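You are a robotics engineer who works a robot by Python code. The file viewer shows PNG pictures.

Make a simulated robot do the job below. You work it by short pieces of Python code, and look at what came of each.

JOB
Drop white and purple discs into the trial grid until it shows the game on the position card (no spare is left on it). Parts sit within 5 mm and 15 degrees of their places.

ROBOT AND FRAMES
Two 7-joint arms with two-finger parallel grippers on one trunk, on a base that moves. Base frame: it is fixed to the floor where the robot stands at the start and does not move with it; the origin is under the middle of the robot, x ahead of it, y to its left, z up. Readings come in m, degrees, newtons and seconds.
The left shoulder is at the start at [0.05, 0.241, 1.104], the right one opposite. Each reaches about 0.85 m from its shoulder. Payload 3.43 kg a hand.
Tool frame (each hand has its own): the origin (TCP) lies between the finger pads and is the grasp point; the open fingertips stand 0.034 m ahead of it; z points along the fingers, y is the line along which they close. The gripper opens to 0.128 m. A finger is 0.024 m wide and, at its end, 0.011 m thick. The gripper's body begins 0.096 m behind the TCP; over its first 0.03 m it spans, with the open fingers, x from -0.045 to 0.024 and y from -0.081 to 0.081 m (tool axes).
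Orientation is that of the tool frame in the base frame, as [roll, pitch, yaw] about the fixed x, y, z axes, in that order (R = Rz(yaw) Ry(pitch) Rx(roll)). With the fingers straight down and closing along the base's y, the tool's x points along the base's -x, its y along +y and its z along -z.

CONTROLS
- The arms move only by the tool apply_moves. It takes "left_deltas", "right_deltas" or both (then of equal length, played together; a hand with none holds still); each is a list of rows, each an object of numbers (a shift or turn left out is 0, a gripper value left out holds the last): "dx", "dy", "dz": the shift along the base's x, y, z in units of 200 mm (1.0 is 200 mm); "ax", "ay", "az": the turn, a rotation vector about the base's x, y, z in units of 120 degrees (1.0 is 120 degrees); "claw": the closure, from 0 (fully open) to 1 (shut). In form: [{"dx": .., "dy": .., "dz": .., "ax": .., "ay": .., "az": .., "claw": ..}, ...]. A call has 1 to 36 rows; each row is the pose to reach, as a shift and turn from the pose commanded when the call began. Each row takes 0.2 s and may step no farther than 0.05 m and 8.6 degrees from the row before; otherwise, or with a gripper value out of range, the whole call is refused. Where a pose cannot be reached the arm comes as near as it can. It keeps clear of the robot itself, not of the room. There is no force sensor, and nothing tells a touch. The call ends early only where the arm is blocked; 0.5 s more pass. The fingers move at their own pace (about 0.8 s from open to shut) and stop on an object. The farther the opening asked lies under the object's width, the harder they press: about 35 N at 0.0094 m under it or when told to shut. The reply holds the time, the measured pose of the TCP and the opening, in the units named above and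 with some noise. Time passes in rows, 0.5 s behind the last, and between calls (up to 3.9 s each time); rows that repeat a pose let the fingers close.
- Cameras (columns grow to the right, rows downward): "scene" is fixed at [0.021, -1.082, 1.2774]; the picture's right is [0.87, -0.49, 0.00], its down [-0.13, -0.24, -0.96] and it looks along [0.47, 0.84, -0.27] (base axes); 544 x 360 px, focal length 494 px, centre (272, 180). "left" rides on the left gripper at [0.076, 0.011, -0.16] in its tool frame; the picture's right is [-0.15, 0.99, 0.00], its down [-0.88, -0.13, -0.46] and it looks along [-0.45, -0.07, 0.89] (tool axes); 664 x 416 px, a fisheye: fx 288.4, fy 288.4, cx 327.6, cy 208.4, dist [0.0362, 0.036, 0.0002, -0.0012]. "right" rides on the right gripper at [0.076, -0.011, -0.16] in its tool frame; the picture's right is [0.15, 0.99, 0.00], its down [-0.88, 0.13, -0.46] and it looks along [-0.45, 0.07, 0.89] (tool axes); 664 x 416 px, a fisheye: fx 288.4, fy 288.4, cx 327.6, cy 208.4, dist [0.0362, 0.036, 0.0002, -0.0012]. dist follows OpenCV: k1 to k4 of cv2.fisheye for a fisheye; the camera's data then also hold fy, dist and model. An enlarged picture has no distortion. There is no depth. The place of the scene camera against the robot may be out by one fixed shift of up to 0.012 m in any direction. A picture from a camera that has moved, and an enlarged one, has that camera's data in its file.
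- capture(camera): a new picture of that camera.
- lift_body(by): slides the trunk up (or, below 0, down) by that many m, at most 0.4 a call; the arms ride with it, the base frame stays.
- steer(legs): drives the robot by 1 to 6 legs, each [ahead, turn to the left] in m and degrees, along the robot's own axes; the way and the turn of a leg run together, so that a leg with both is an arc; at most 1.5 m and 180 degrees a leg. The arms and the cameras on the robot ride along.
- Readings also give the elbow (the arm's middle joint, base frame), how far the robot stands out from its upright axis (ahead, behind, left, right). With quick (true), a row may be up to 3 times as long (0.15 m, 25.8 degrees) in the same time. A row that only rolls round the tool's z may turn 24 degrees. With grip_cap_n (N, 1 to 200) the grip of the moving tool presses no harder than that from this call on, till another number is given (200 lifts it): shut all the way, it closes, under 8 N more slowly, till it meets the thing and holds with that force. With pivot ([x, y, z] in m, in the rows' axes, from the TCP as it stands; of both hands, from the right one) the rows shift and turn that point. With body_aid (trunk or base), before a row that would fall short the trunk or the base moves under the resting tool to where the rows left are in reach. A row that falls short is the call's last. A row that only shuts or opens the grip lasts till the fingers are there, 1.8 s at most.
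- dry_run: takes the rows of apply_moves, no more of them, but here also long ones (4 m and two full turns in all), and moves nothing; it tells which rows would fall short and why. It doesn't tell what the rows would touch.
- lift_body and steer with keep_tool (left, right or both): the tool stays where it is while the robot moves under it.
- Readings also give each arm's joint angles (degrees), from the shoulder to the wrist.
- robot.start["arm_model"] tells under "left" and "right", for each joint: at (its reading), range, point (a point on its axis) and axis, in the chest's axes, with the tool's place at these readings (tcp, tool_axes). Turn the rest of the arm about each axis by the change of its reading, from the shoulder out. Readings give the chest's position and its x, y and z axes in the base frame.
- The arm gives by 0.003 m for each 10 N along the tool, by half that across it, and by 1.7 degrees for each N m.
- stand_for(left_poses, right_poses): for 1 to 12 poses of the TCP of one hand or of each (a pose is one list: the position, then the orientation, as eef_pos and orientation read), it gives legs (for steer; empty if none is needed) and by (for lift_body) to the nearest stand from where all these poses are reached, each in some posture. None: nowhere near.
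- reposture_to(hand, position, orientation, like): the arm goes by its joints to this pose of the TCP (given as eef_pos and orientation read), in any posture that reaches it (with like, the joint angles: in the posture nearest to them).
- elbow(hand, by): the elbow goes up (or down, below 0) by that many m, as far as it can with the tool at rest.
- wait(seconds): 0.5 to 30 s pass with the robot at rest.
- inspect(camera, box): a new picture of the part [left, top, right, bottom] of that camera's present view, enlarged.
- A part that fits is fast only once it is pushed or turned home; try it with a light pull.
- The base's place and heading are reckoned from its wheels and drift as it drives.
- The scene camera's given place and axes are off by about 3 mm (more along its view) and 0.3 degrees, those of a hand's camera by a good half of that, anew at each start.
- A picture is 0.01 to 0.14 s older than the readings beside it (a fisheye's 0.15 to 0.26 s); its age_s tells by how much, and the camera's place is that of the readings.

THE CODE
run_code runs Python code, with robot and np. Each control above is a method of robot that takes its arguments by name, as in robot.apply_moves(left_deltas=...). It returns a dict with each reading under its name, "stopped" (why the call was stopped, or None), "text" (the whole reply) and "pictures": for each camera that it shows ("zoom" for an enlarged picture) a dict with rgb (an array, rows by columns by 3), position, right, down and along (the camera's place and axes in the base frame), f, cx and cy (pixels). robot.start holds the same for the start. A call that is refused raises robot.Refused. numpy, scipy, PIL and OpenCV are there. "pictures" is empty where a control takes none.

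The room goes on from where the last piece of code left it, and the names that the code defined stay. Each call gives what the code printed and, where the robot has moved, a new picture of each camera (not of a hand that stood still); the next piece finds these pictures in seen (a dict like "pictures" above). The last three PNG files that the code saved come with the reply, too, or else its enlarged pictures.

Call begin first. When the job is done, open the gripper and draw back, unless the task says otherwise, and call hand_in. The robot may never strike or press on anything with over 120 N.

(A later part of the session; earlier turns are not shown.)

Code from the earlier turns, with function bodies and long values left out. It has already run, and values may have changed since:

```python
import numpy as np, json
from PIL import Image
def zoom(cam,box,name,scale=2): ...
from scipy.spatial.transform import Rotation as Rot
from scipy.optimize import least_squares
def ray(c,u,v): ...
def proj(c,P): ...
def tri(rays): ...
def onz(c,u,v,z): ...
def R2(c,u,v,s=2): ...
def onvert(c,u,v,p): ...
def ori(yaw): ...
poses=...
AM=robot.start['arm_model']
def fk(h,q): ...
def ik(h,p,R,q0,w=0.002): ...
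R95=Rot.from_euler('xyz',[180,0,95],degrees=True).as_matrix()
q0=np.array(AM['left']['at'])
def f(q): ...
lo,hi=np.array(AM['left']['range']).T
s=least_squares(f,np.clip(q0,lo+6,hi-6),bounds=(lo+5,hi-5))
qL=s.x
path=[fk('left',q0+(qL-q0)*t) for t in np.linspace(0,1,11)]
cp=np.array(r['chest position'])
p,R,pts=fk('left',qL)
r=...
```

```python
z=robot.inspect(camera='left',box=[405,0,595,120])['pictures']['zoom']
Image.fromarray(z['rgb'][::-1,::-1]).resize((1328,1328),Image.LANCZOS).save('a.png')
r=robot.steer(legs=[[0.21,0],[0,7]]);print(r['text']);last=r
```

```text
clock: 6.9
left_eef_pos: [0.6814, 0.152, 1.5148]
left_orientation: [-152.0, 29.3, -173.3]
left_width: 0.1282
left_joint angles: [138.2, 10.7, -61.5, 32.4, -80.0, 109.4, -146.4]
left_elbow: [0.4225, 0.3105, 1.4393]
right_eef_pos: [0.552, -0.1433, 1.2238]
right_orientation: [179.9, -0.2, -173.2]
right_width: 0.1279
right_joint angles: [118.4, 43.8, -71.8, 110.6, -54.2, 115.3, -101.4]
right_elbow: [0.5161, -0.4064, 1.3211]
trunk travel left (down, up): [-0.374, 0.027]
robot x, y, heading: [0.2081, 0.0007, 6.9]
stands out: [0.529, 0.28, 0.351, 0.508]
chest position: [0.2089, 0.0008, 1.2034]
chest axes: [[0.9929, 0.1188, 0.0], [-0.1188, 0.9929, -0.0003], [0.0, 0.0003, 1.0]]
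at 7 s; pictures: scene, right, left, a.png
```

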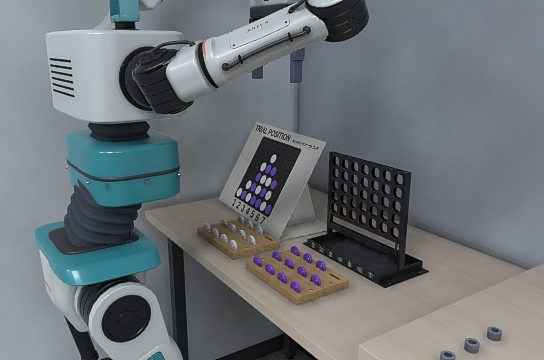

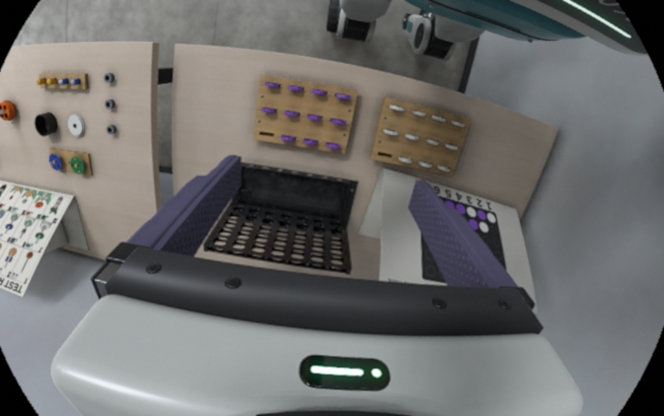

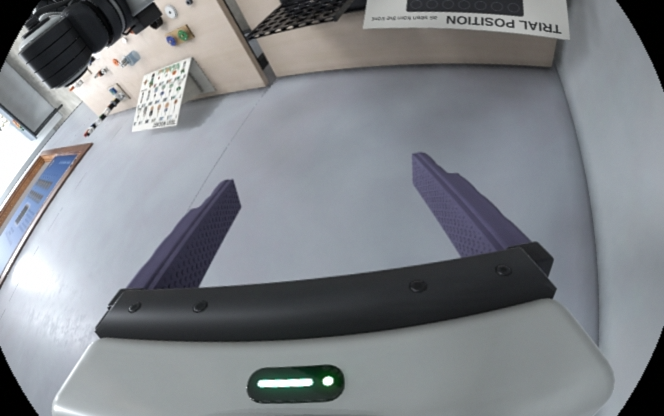

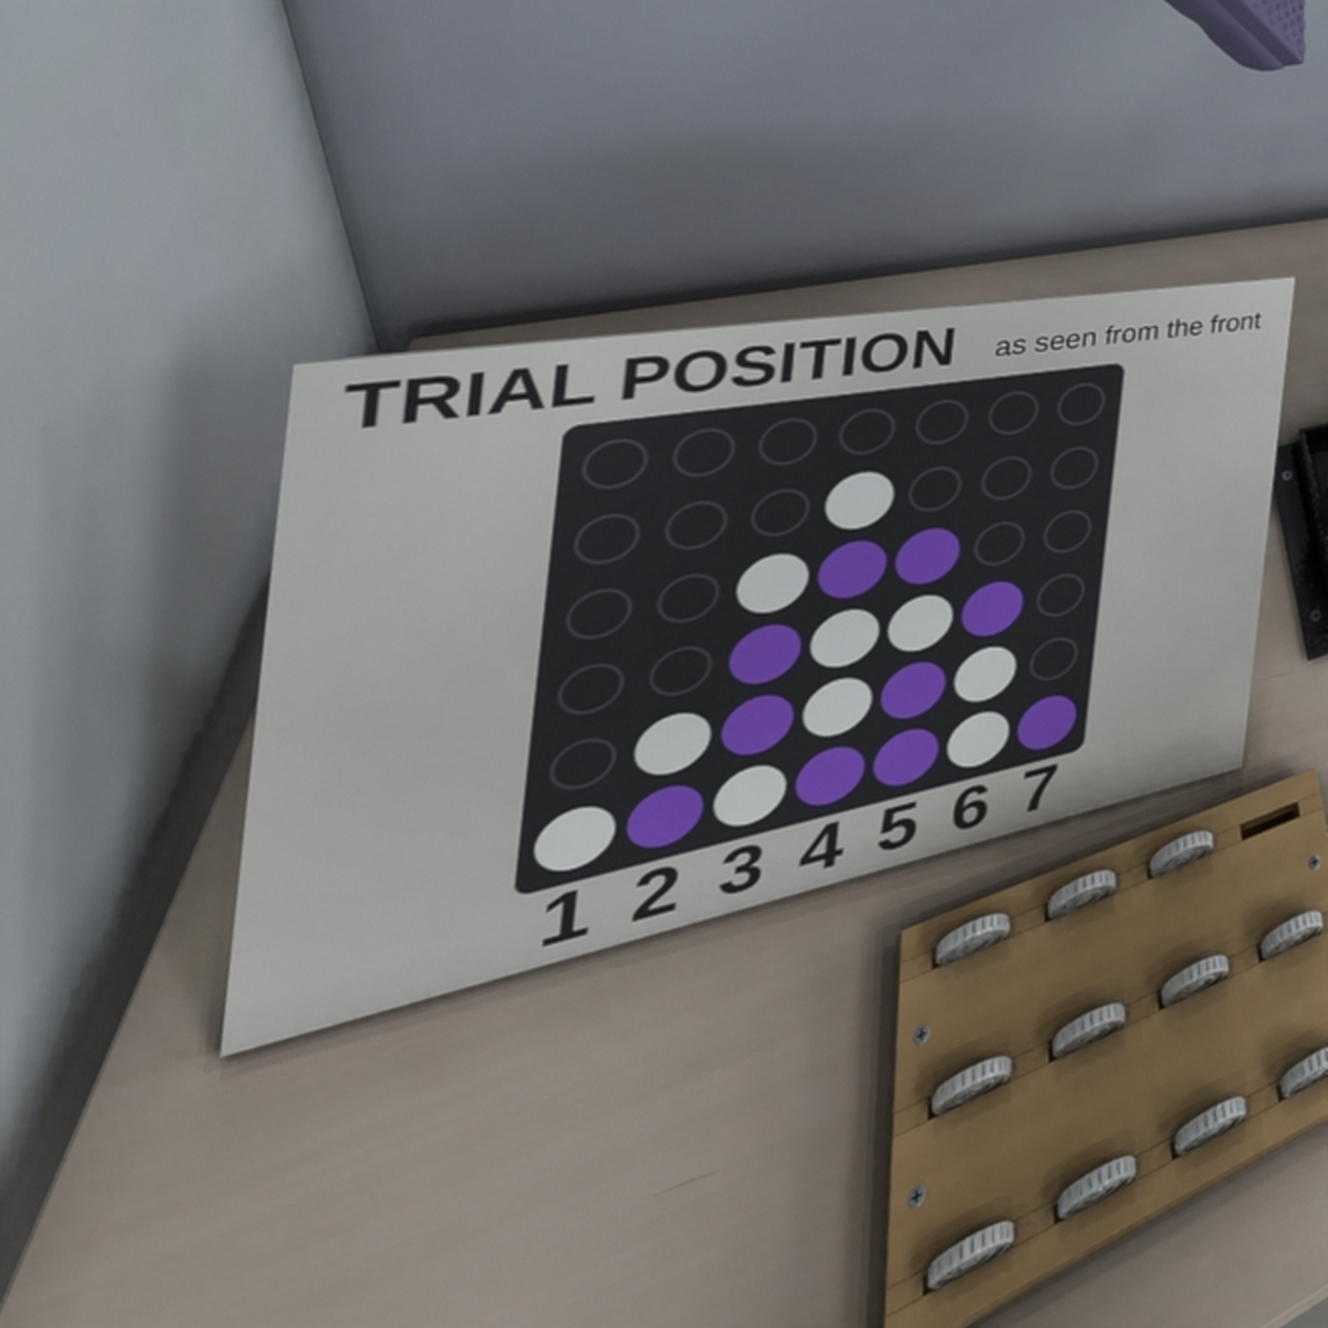

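```python
def pose(r,h='right'):
    return np.array(r[h+'_eef_pos']),Rot.from_euler('xyz',r[h+'_orientation'],degrees=True)
def RY(yaw): return Rot.from_euler('xyz',[180,0,yaw],degrees=True)
CMD={'right':pose(last),'left':pose(last,'left')}
CLAW={'right':0.0,'left':0.0}
def mkrows(h,wps,step=0.04,astep=7.5):
    p0,R0_=CMD[h];p,R=p0,R0_;rows=[]
    for w in wps:
        q=np.array(w.get('p',p),float);S=w.get('R',R)
        dr=(S*R.inv()).as_rotvec()
        n=max(1,int(np.ceil(np.linalg.norm(q-p)/w.get('step',step)-1e-9)),int(np.ceil(np.degrees(np.linalg.norm(dr))/astep)))
        n=max(n,w.get('n',1))
        for i in range(1,n+1):
            t=i/n;d=(p+(q-p)*t-p0)/0.2;a=np.degrees((Rot.from_rotvec(dr*t)*R*R0_.inv()).as_rotvec())/120
            row=dict(dx=float(d[0]),dy=float(d[1]),dz=float(d[2]),ax=float(a[0]),ay=float(a[1]),az=float(a[2]))
            if 'claw' in w: row['claw']=float(w['claw'])
            rows.append(row)
        p,R=q,S
    return rows,p,R
def go(wps,h='right',verbose=True,**kw):
    global last
    if isinstance(wps,dict): wps=[wps]
    rows,p,R=mkrows(h,wps)
    assert len(rows)<=36,len(rows)
    r=robot.apply_moves(**{h+'_deltas':rows},**kw);last=r
    mp,mR=pose(r,h)
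    if r['stopped']:
        print('STOPPED',r['text']);CMD[h]=(mp,mR);raise RuntimeError('stopped')
    CMD[h]=(p,R)
    if verbose: print(h,'at',mp,'err mm',((mp-p)*1000).round(1),'rot err',np.degrees((mR*R.inv()).as_rotvec()).round(2),'w',r[h+'_width'],'q',r[h+'_joint angles'])
    return r
V={}
V['g1']=zoom('right',[195,140,365,310],'a.png')
V['p1']=zoom('right',[245,55,365,175],'b.png')
V['w1']=zoom('right',[360,75,480,195],'c.png')
```

```text
at 7 s; pictures: a.png, b.png, c.png
```

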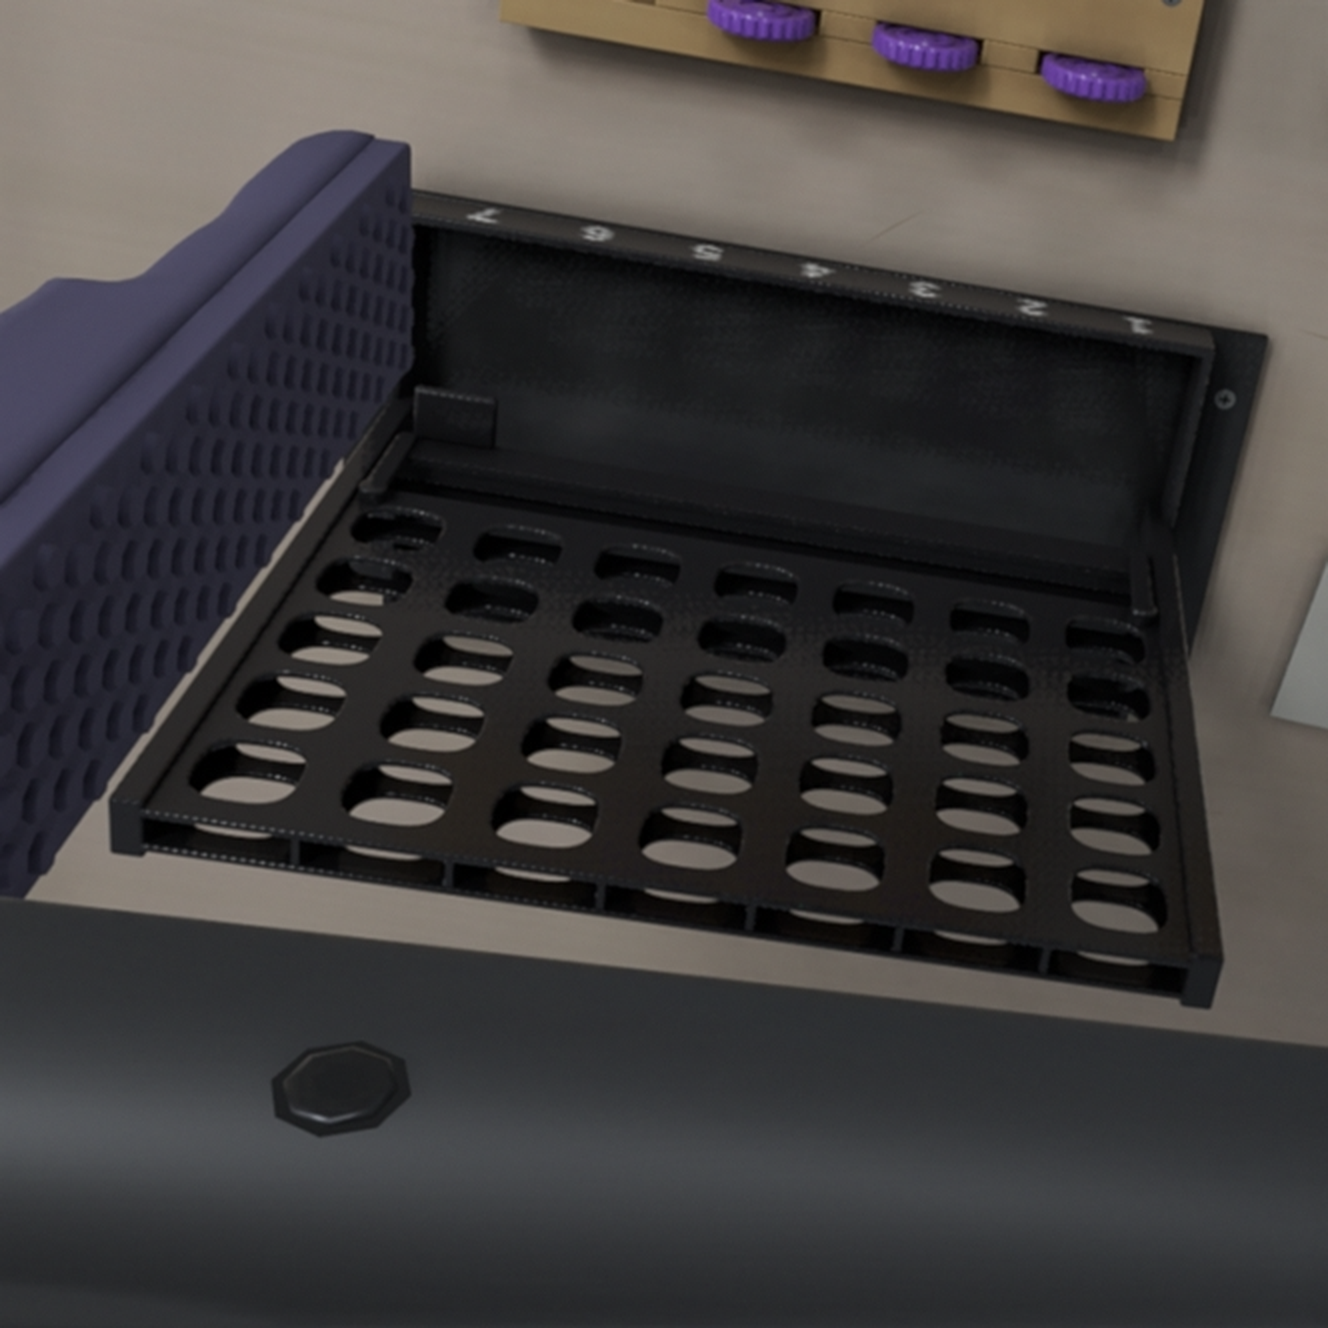

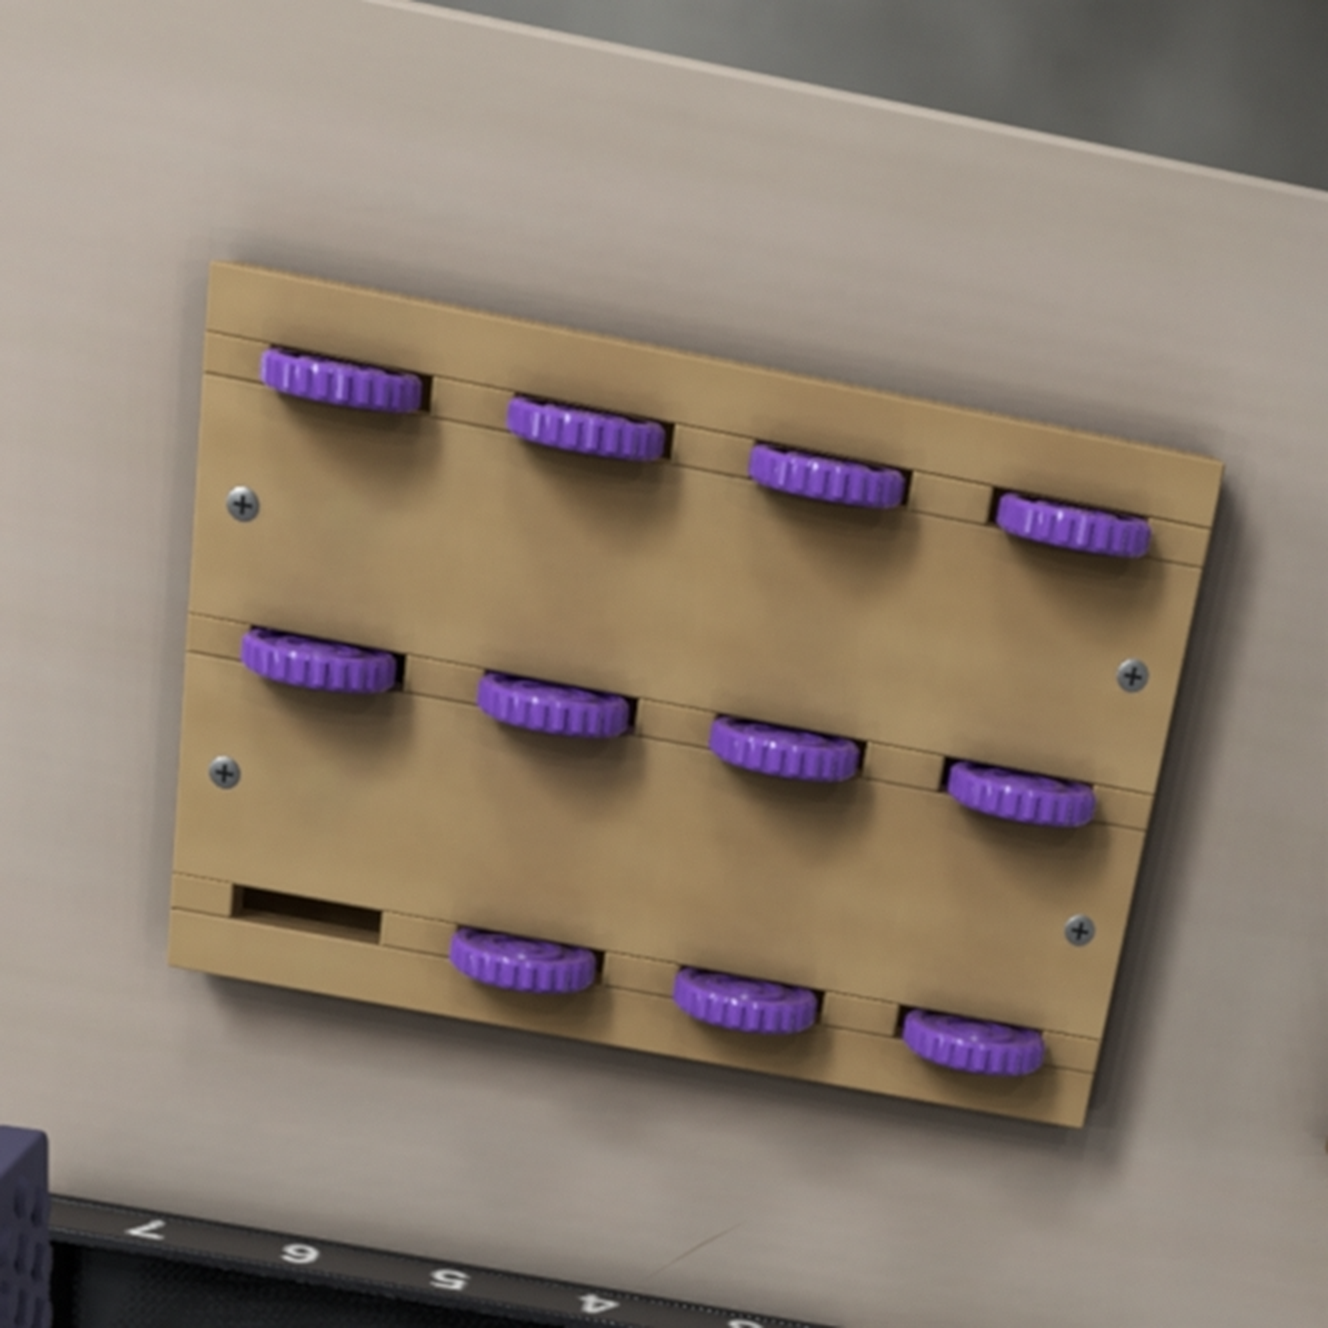

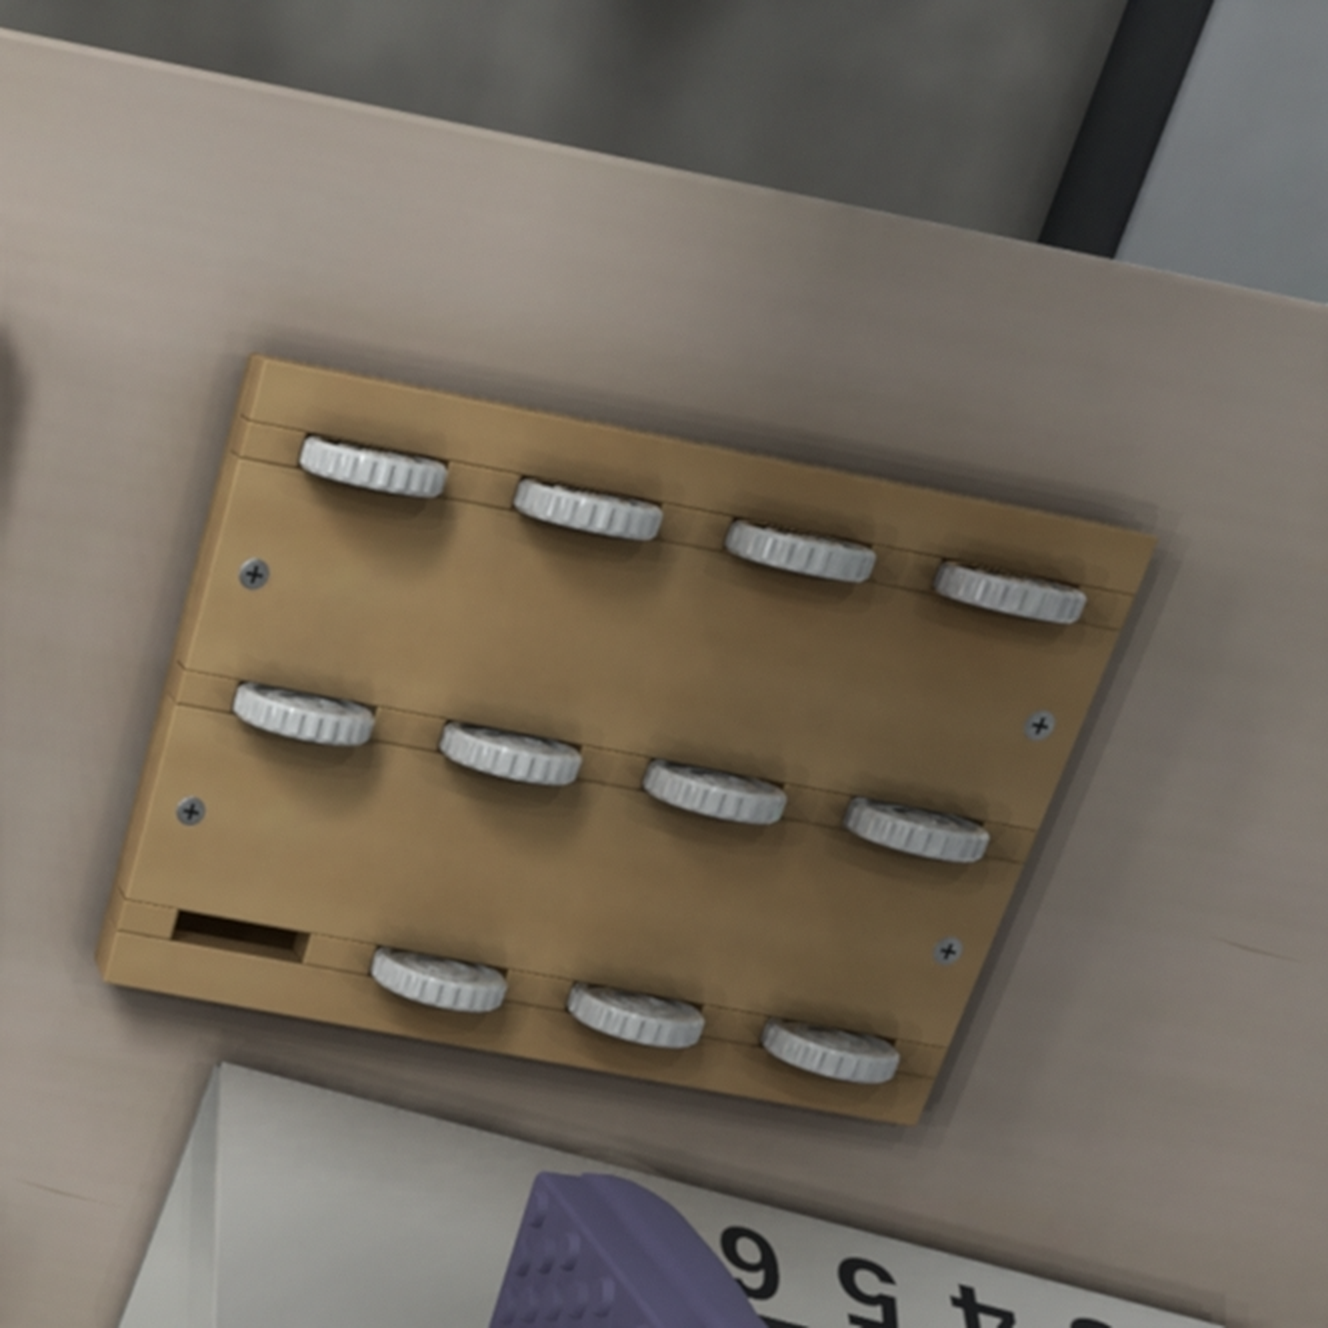

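```python
go(dict(p=[0.60,-0.16,1.13],R=RY(95)))
go([dict(p=[0.80,-0.12,1.13]),dict(n=2)])
V['g2']=zoom('right',[220,20,440,300],'a.png')
```

```text
right at [ 0.6007 -0.1592  1.1309] err mm [0.7 0.8 0.9] rot err [-0.02  0.2  -0.3 ] w 0.1279 q [128.2, 49.9, -103.6, 115.1, -61.2, 94.6, -24.4]
right at [ 0.8007 -0.1176  1.1299] err mm [ 0.7  2.4 -0.1] rot err [-0.21  0.08 -0.1 ] w 0.1279 q [114.8, 22.2, -106.0, 58.5, -67.4, 97.1, -53.6]
at 12 s; pictures: scene, right, a.png
```

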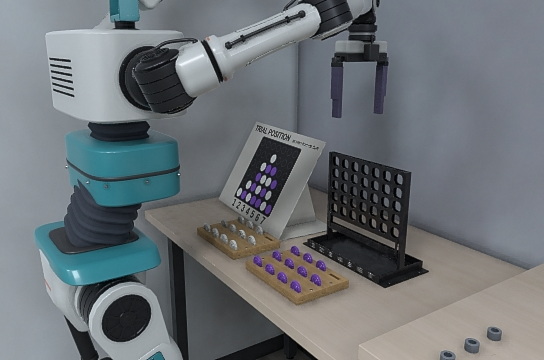

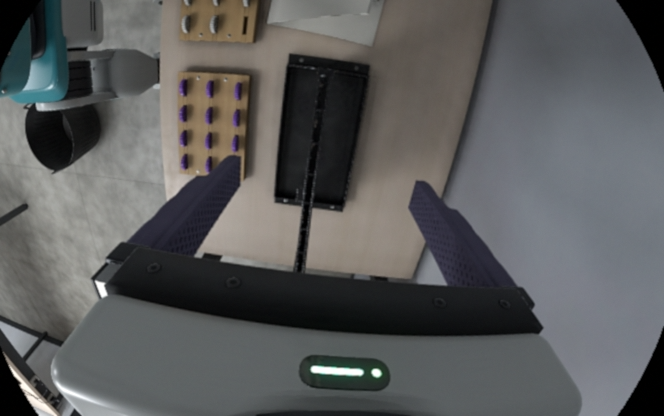

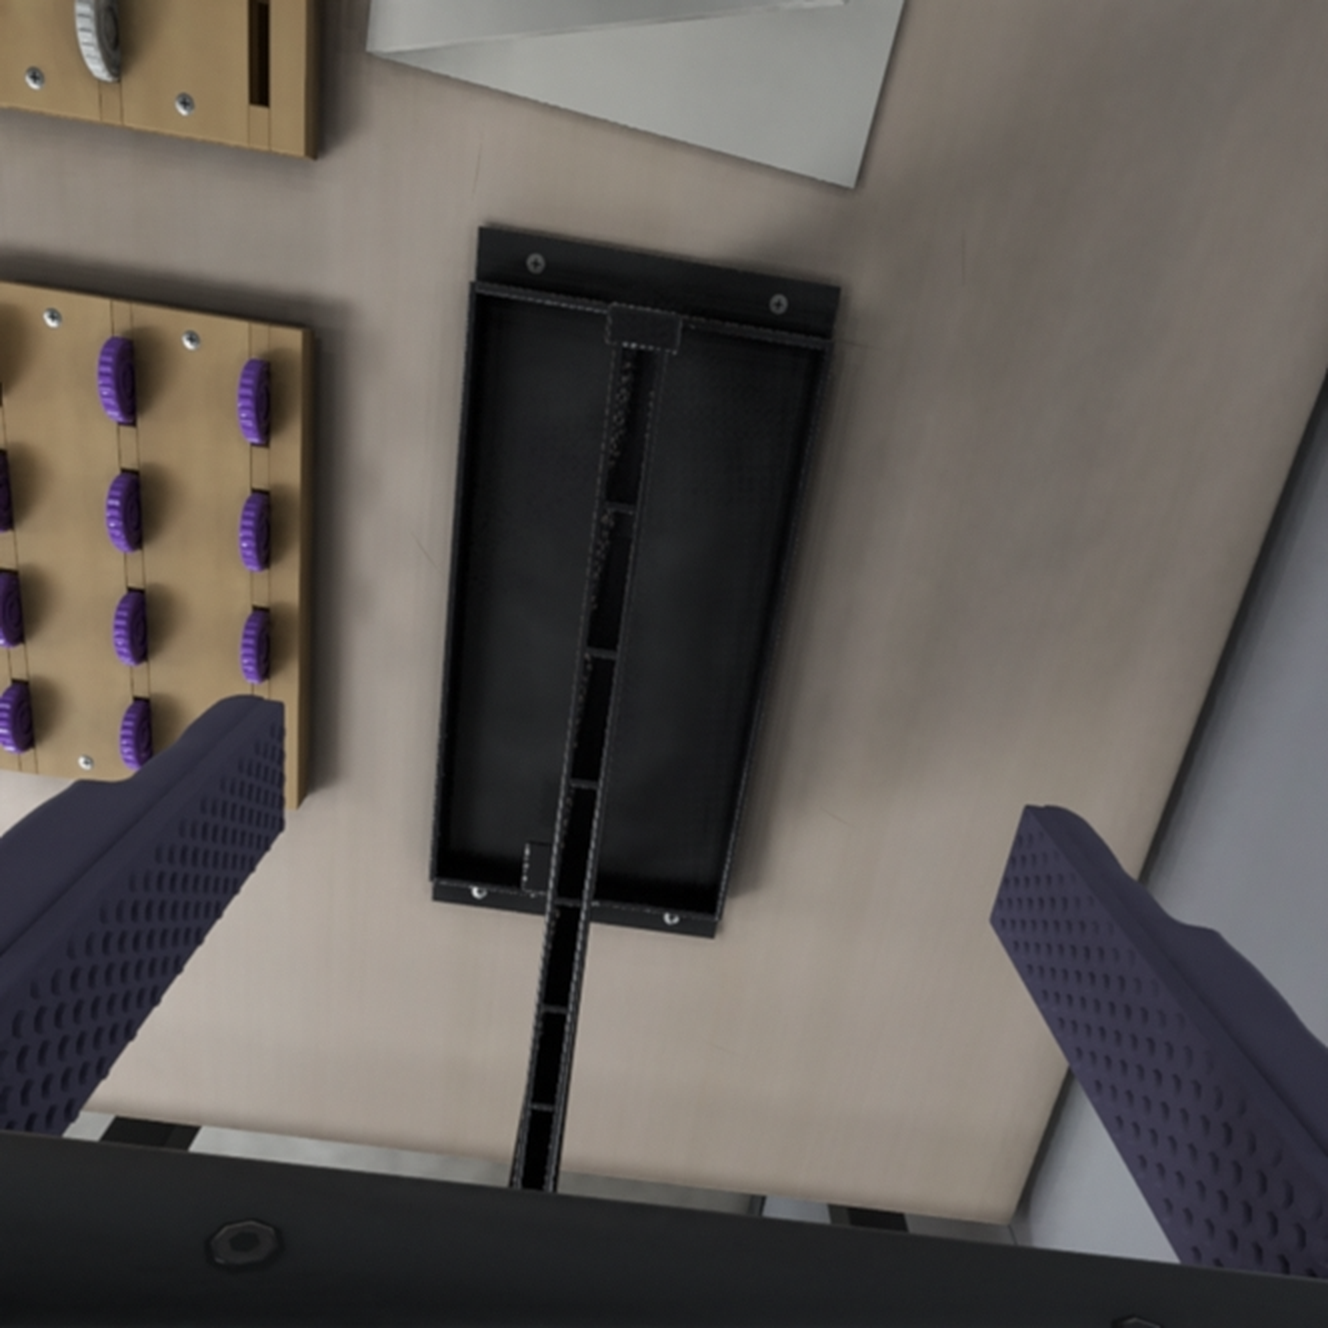

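```python
d1=[(1046,960),(899,939),(751,917),(601,896),(450,875),(296,855)]
d2=[(619,509),(601,654),(583,784),(568,902),(554,1010),(541,1107)]
for a,b in zip(d1,d2): print(tri([R2(V['g1'],*a),R2(V['g2'],*b)]))
def zoomg(cam,box,name,scale=2,gamma=0.55):
    r=robot.inspect(camera=cam,box=[int(round(b)) for b in box]);z=r['pictures']['zoom']
    z['tcp']=pose(r,'right') if 'right_eef_pos' in r else None
    if name:
        a=(255*(z['rgb']/255.)**gamma).astype(np.uint8)
        im=Image.fromarray(a); im=im.resize((int(im.width*scale),int(im.height*scale)),Image.LANCZOS); im.save(name)
    return z
go([dict(p=[0.80,-0.21,1.08]),dict(n=4)])
V['g3']=zoomg('right',[230,0,430,200],'a.png')
print(V['g3']['tcp'])
go([dict(p=[0.785,-0.09,1.07]),dict(n=4)])
V['g4']=zoomg('right',[225,70,425,270],'b.png')
for i in range(4):
    r=robot.capture(camera='right');print(r['pictures']['right']['position'],r['pictures']['right']['along'],r.get('right_eef_pos'))
```

```text
(array([ 0.7833, -0.0821,  0.9935]), [1.9, 1.9])
(array([ 0.7866, -0.1173,  0.9933]), [1.7, 1.7])
(array([ 0.7894, -0.1524,  0.9934]), [1.4, 1.4])
(array([ 0.7925, -0.1875,  0.9934]), [1.2, 1.2])
(array([ 0.7955, -0.2226,  0.9937]), [1.2, 1.2])
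(array([ 0.7985, -0.2575,  0.9941]), [0.7, 0.7])
right at [ 0.8008 -0.2115  1.0802] err mm [ 0.8 -1.5  0.2] rot err [-0.19 -0.12  0.  ] w 0.1279 q [113.6, 36.1, -109.9, 68.2, -70.6, 92.1, -58.9]
None
right at [ 0.7847 -0.0904  1.0711] err mm [-0.3 -0.4  1.1] rot err [-0.19 -0.12  0.  ] w 0.1279 q [110.8, 23.0, -106.8, 67.8, -69.3, 89.9, -46.1]
[ 0.7665 -0.014   1.2291] [ 0.1042 -0.4462 -0.8889] None
[ 0.7665 -0.014   1.2291] [ 0.1042 -0.4462 -0.8889] None
[ 0.7665 -0.014   1.2291] [ 0.1042 -0.4462 -0.8889] None
[ 0.7665 -0.014   1.2291] [ 0.1042 -0.4462 -0.8889] None
at 15 s; pictures: scene, right, a.png, b.png
```

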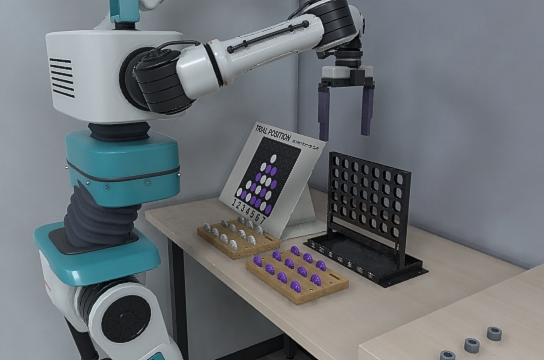

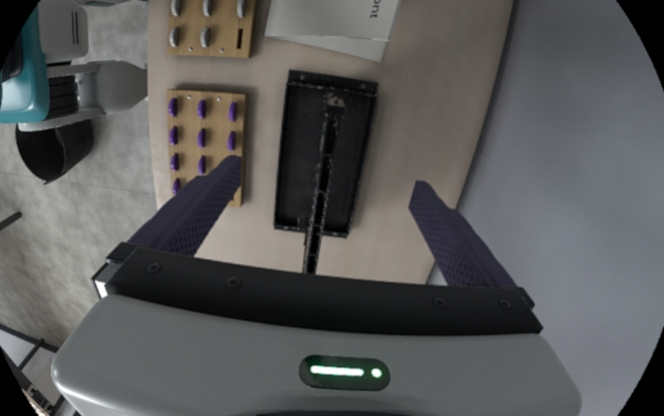

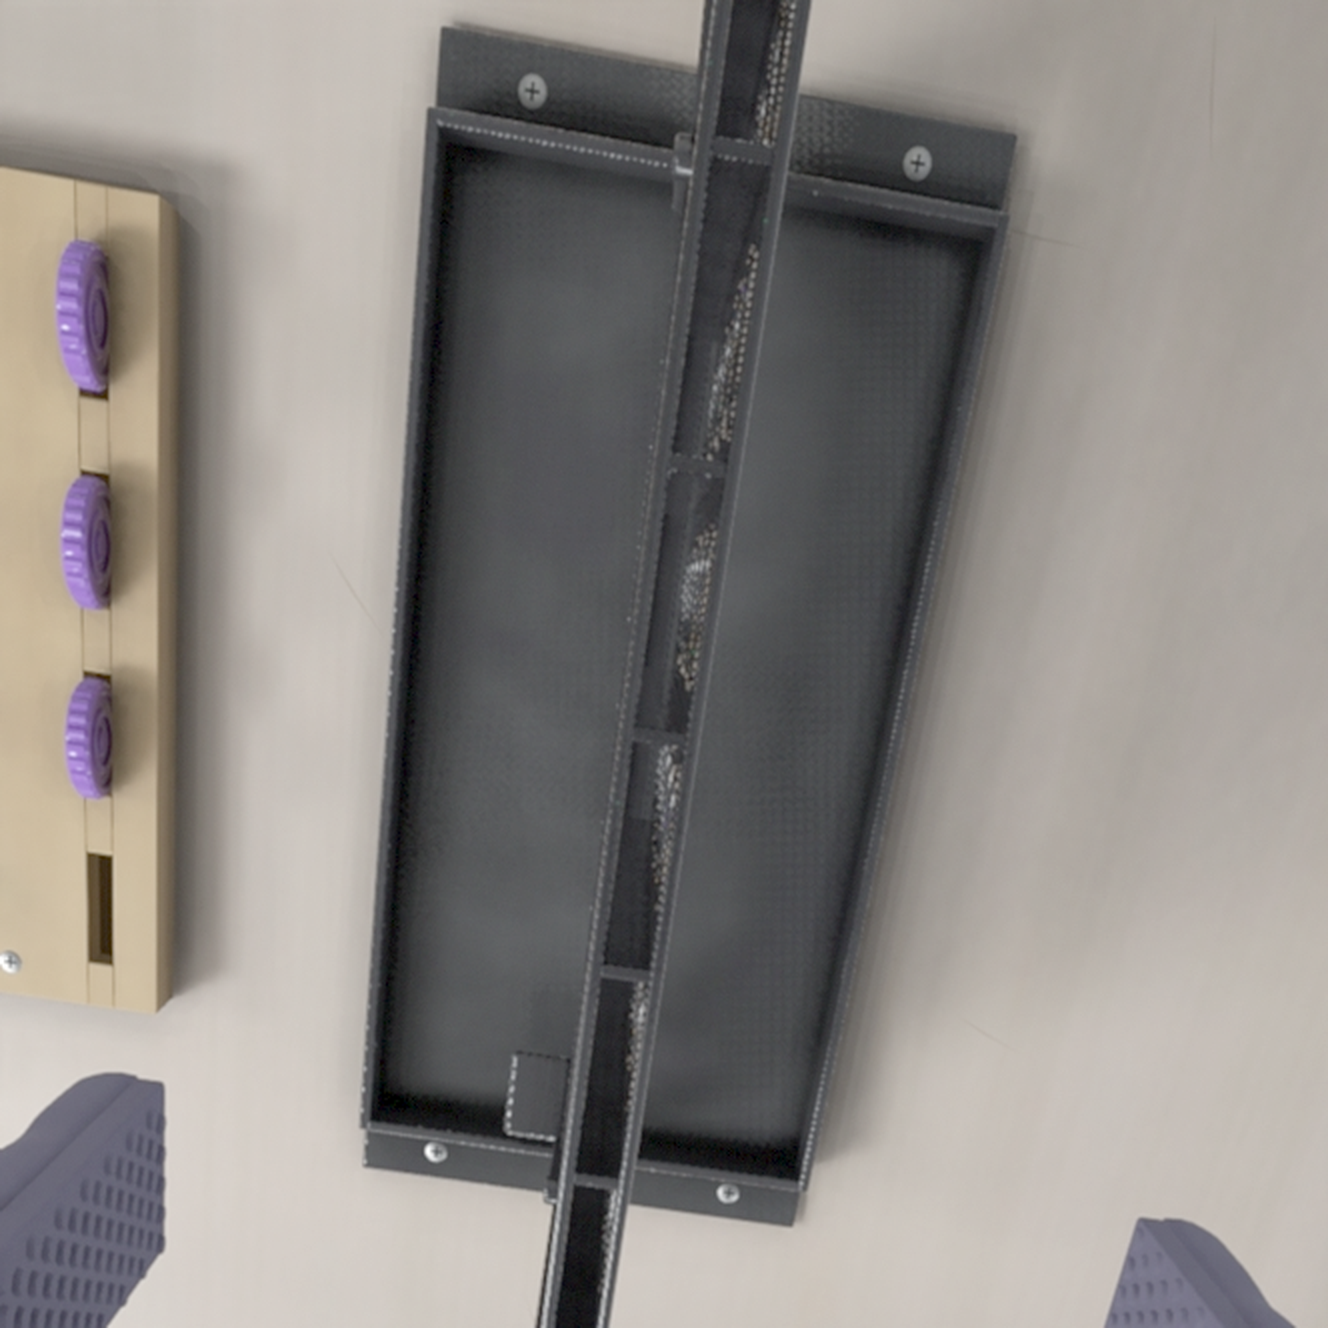

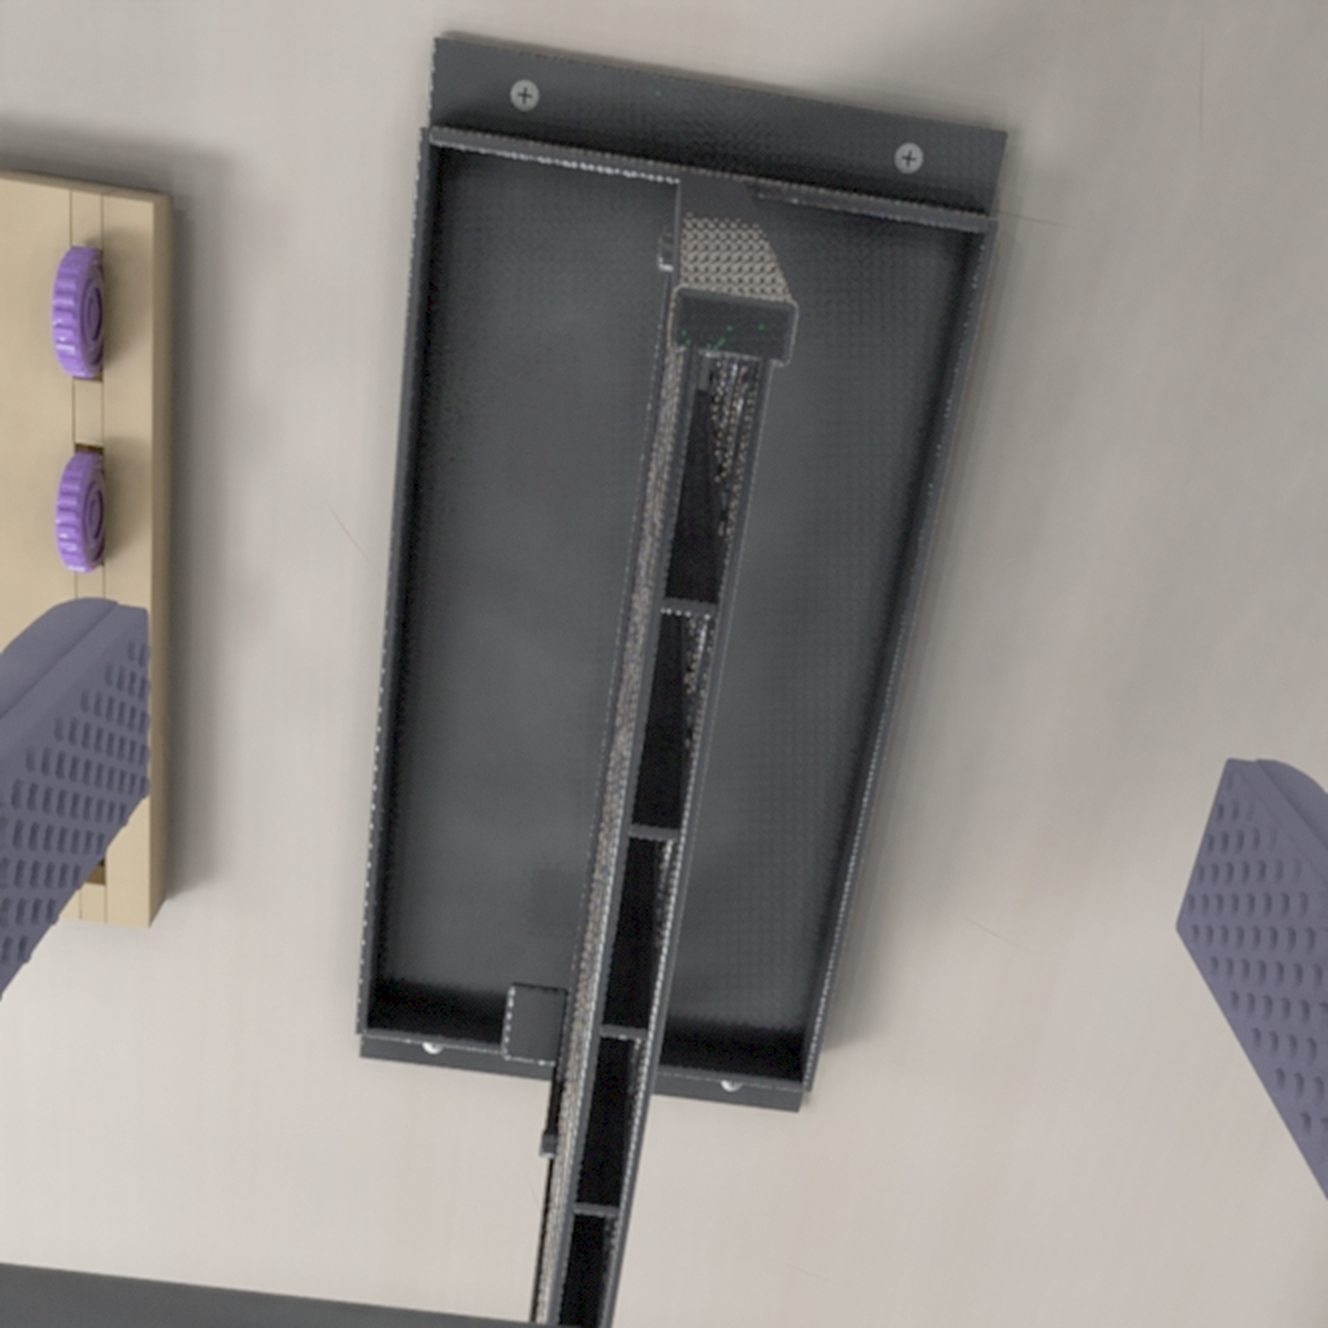

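```python
for i in range(5):
    r=robot.wait(seconds=0.5);c=robot.capture(camera='right')['pictures']['right'];print(r['right_eef_pos'],r['right_orientation'],c['position'],c['along'],r['chest position'])
go([dict(p=[0.60,-0.17,1.07]),dict(p=[0.58,-0.19,0.90]),dict(n=4)])
V['p2']=zoomg('right',[225,20,435,230],'a.png',gamma=1)
go([dict(p=[0.56,0.04,0.90]),dict(n=4)])
V['w2']=zoomg('right',[225,0,435,210],'b.png',gamma=1)
```

```text
[0.7848, -0.0906, 1.0712] [179.9, 0.2, 95.0] [ 0.7665 -0.0142  1.2291] [ 0.1042 -0.4464 -0.8888] [0.2085, 0.0011, 1.2014]
[0.7848, -0.0906, 1.0712] [179.9, 0.2, 95.0] [ 0.7665 -0.0142  1.2292] [ 0.1042 -0.4464 -0.8888] [0.2085, 0.0012, 1.2014]
[0.7848, -0.0906, 1.0712] [179.9, 0.2, 95.0] [ 0.7665 -0.0142  1.2292] [ 0.1042 -0.4465 -0.8887] [0.2085, 0.0012, 1.2014]
[0.7848, -0.0906, 1.0712] [179.9, 0.2, 95.0] [ 0.7665 -0.0141  1.2291] [ 0.1042 -0.4465 -0.8887] [0.2085, 0.0012, 1.2014]
[0.7848, -0.0905, 1.0712] [179.9, 0.2, 95.0] [ 0.7665 -0.0141  1.2292] [ 0.1043 -0.4464 -0.8887] [0.2085, 0.0012, 1.2014]
right at [ 0.5792 -0.189   0.9023] err mm [-0.8  1.   2.3] rot err [-0.19 -0.12  0.  ] w 0.1279 q [105.7, 56.1, -122.0, 127.9, -94.8, 70.0, -17.8]
right at [0.5593 0.0401 0.8995] err mm [-0.7  0.1 -0.5] rot err [-0.19 -0.12  0.  ] w 0.1279 q [97.3, 11.5, -109.9, 107.5, -88.5, 70.5, 6.4]
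at 23 s; pictures: scene, right, a.png, b.png
```

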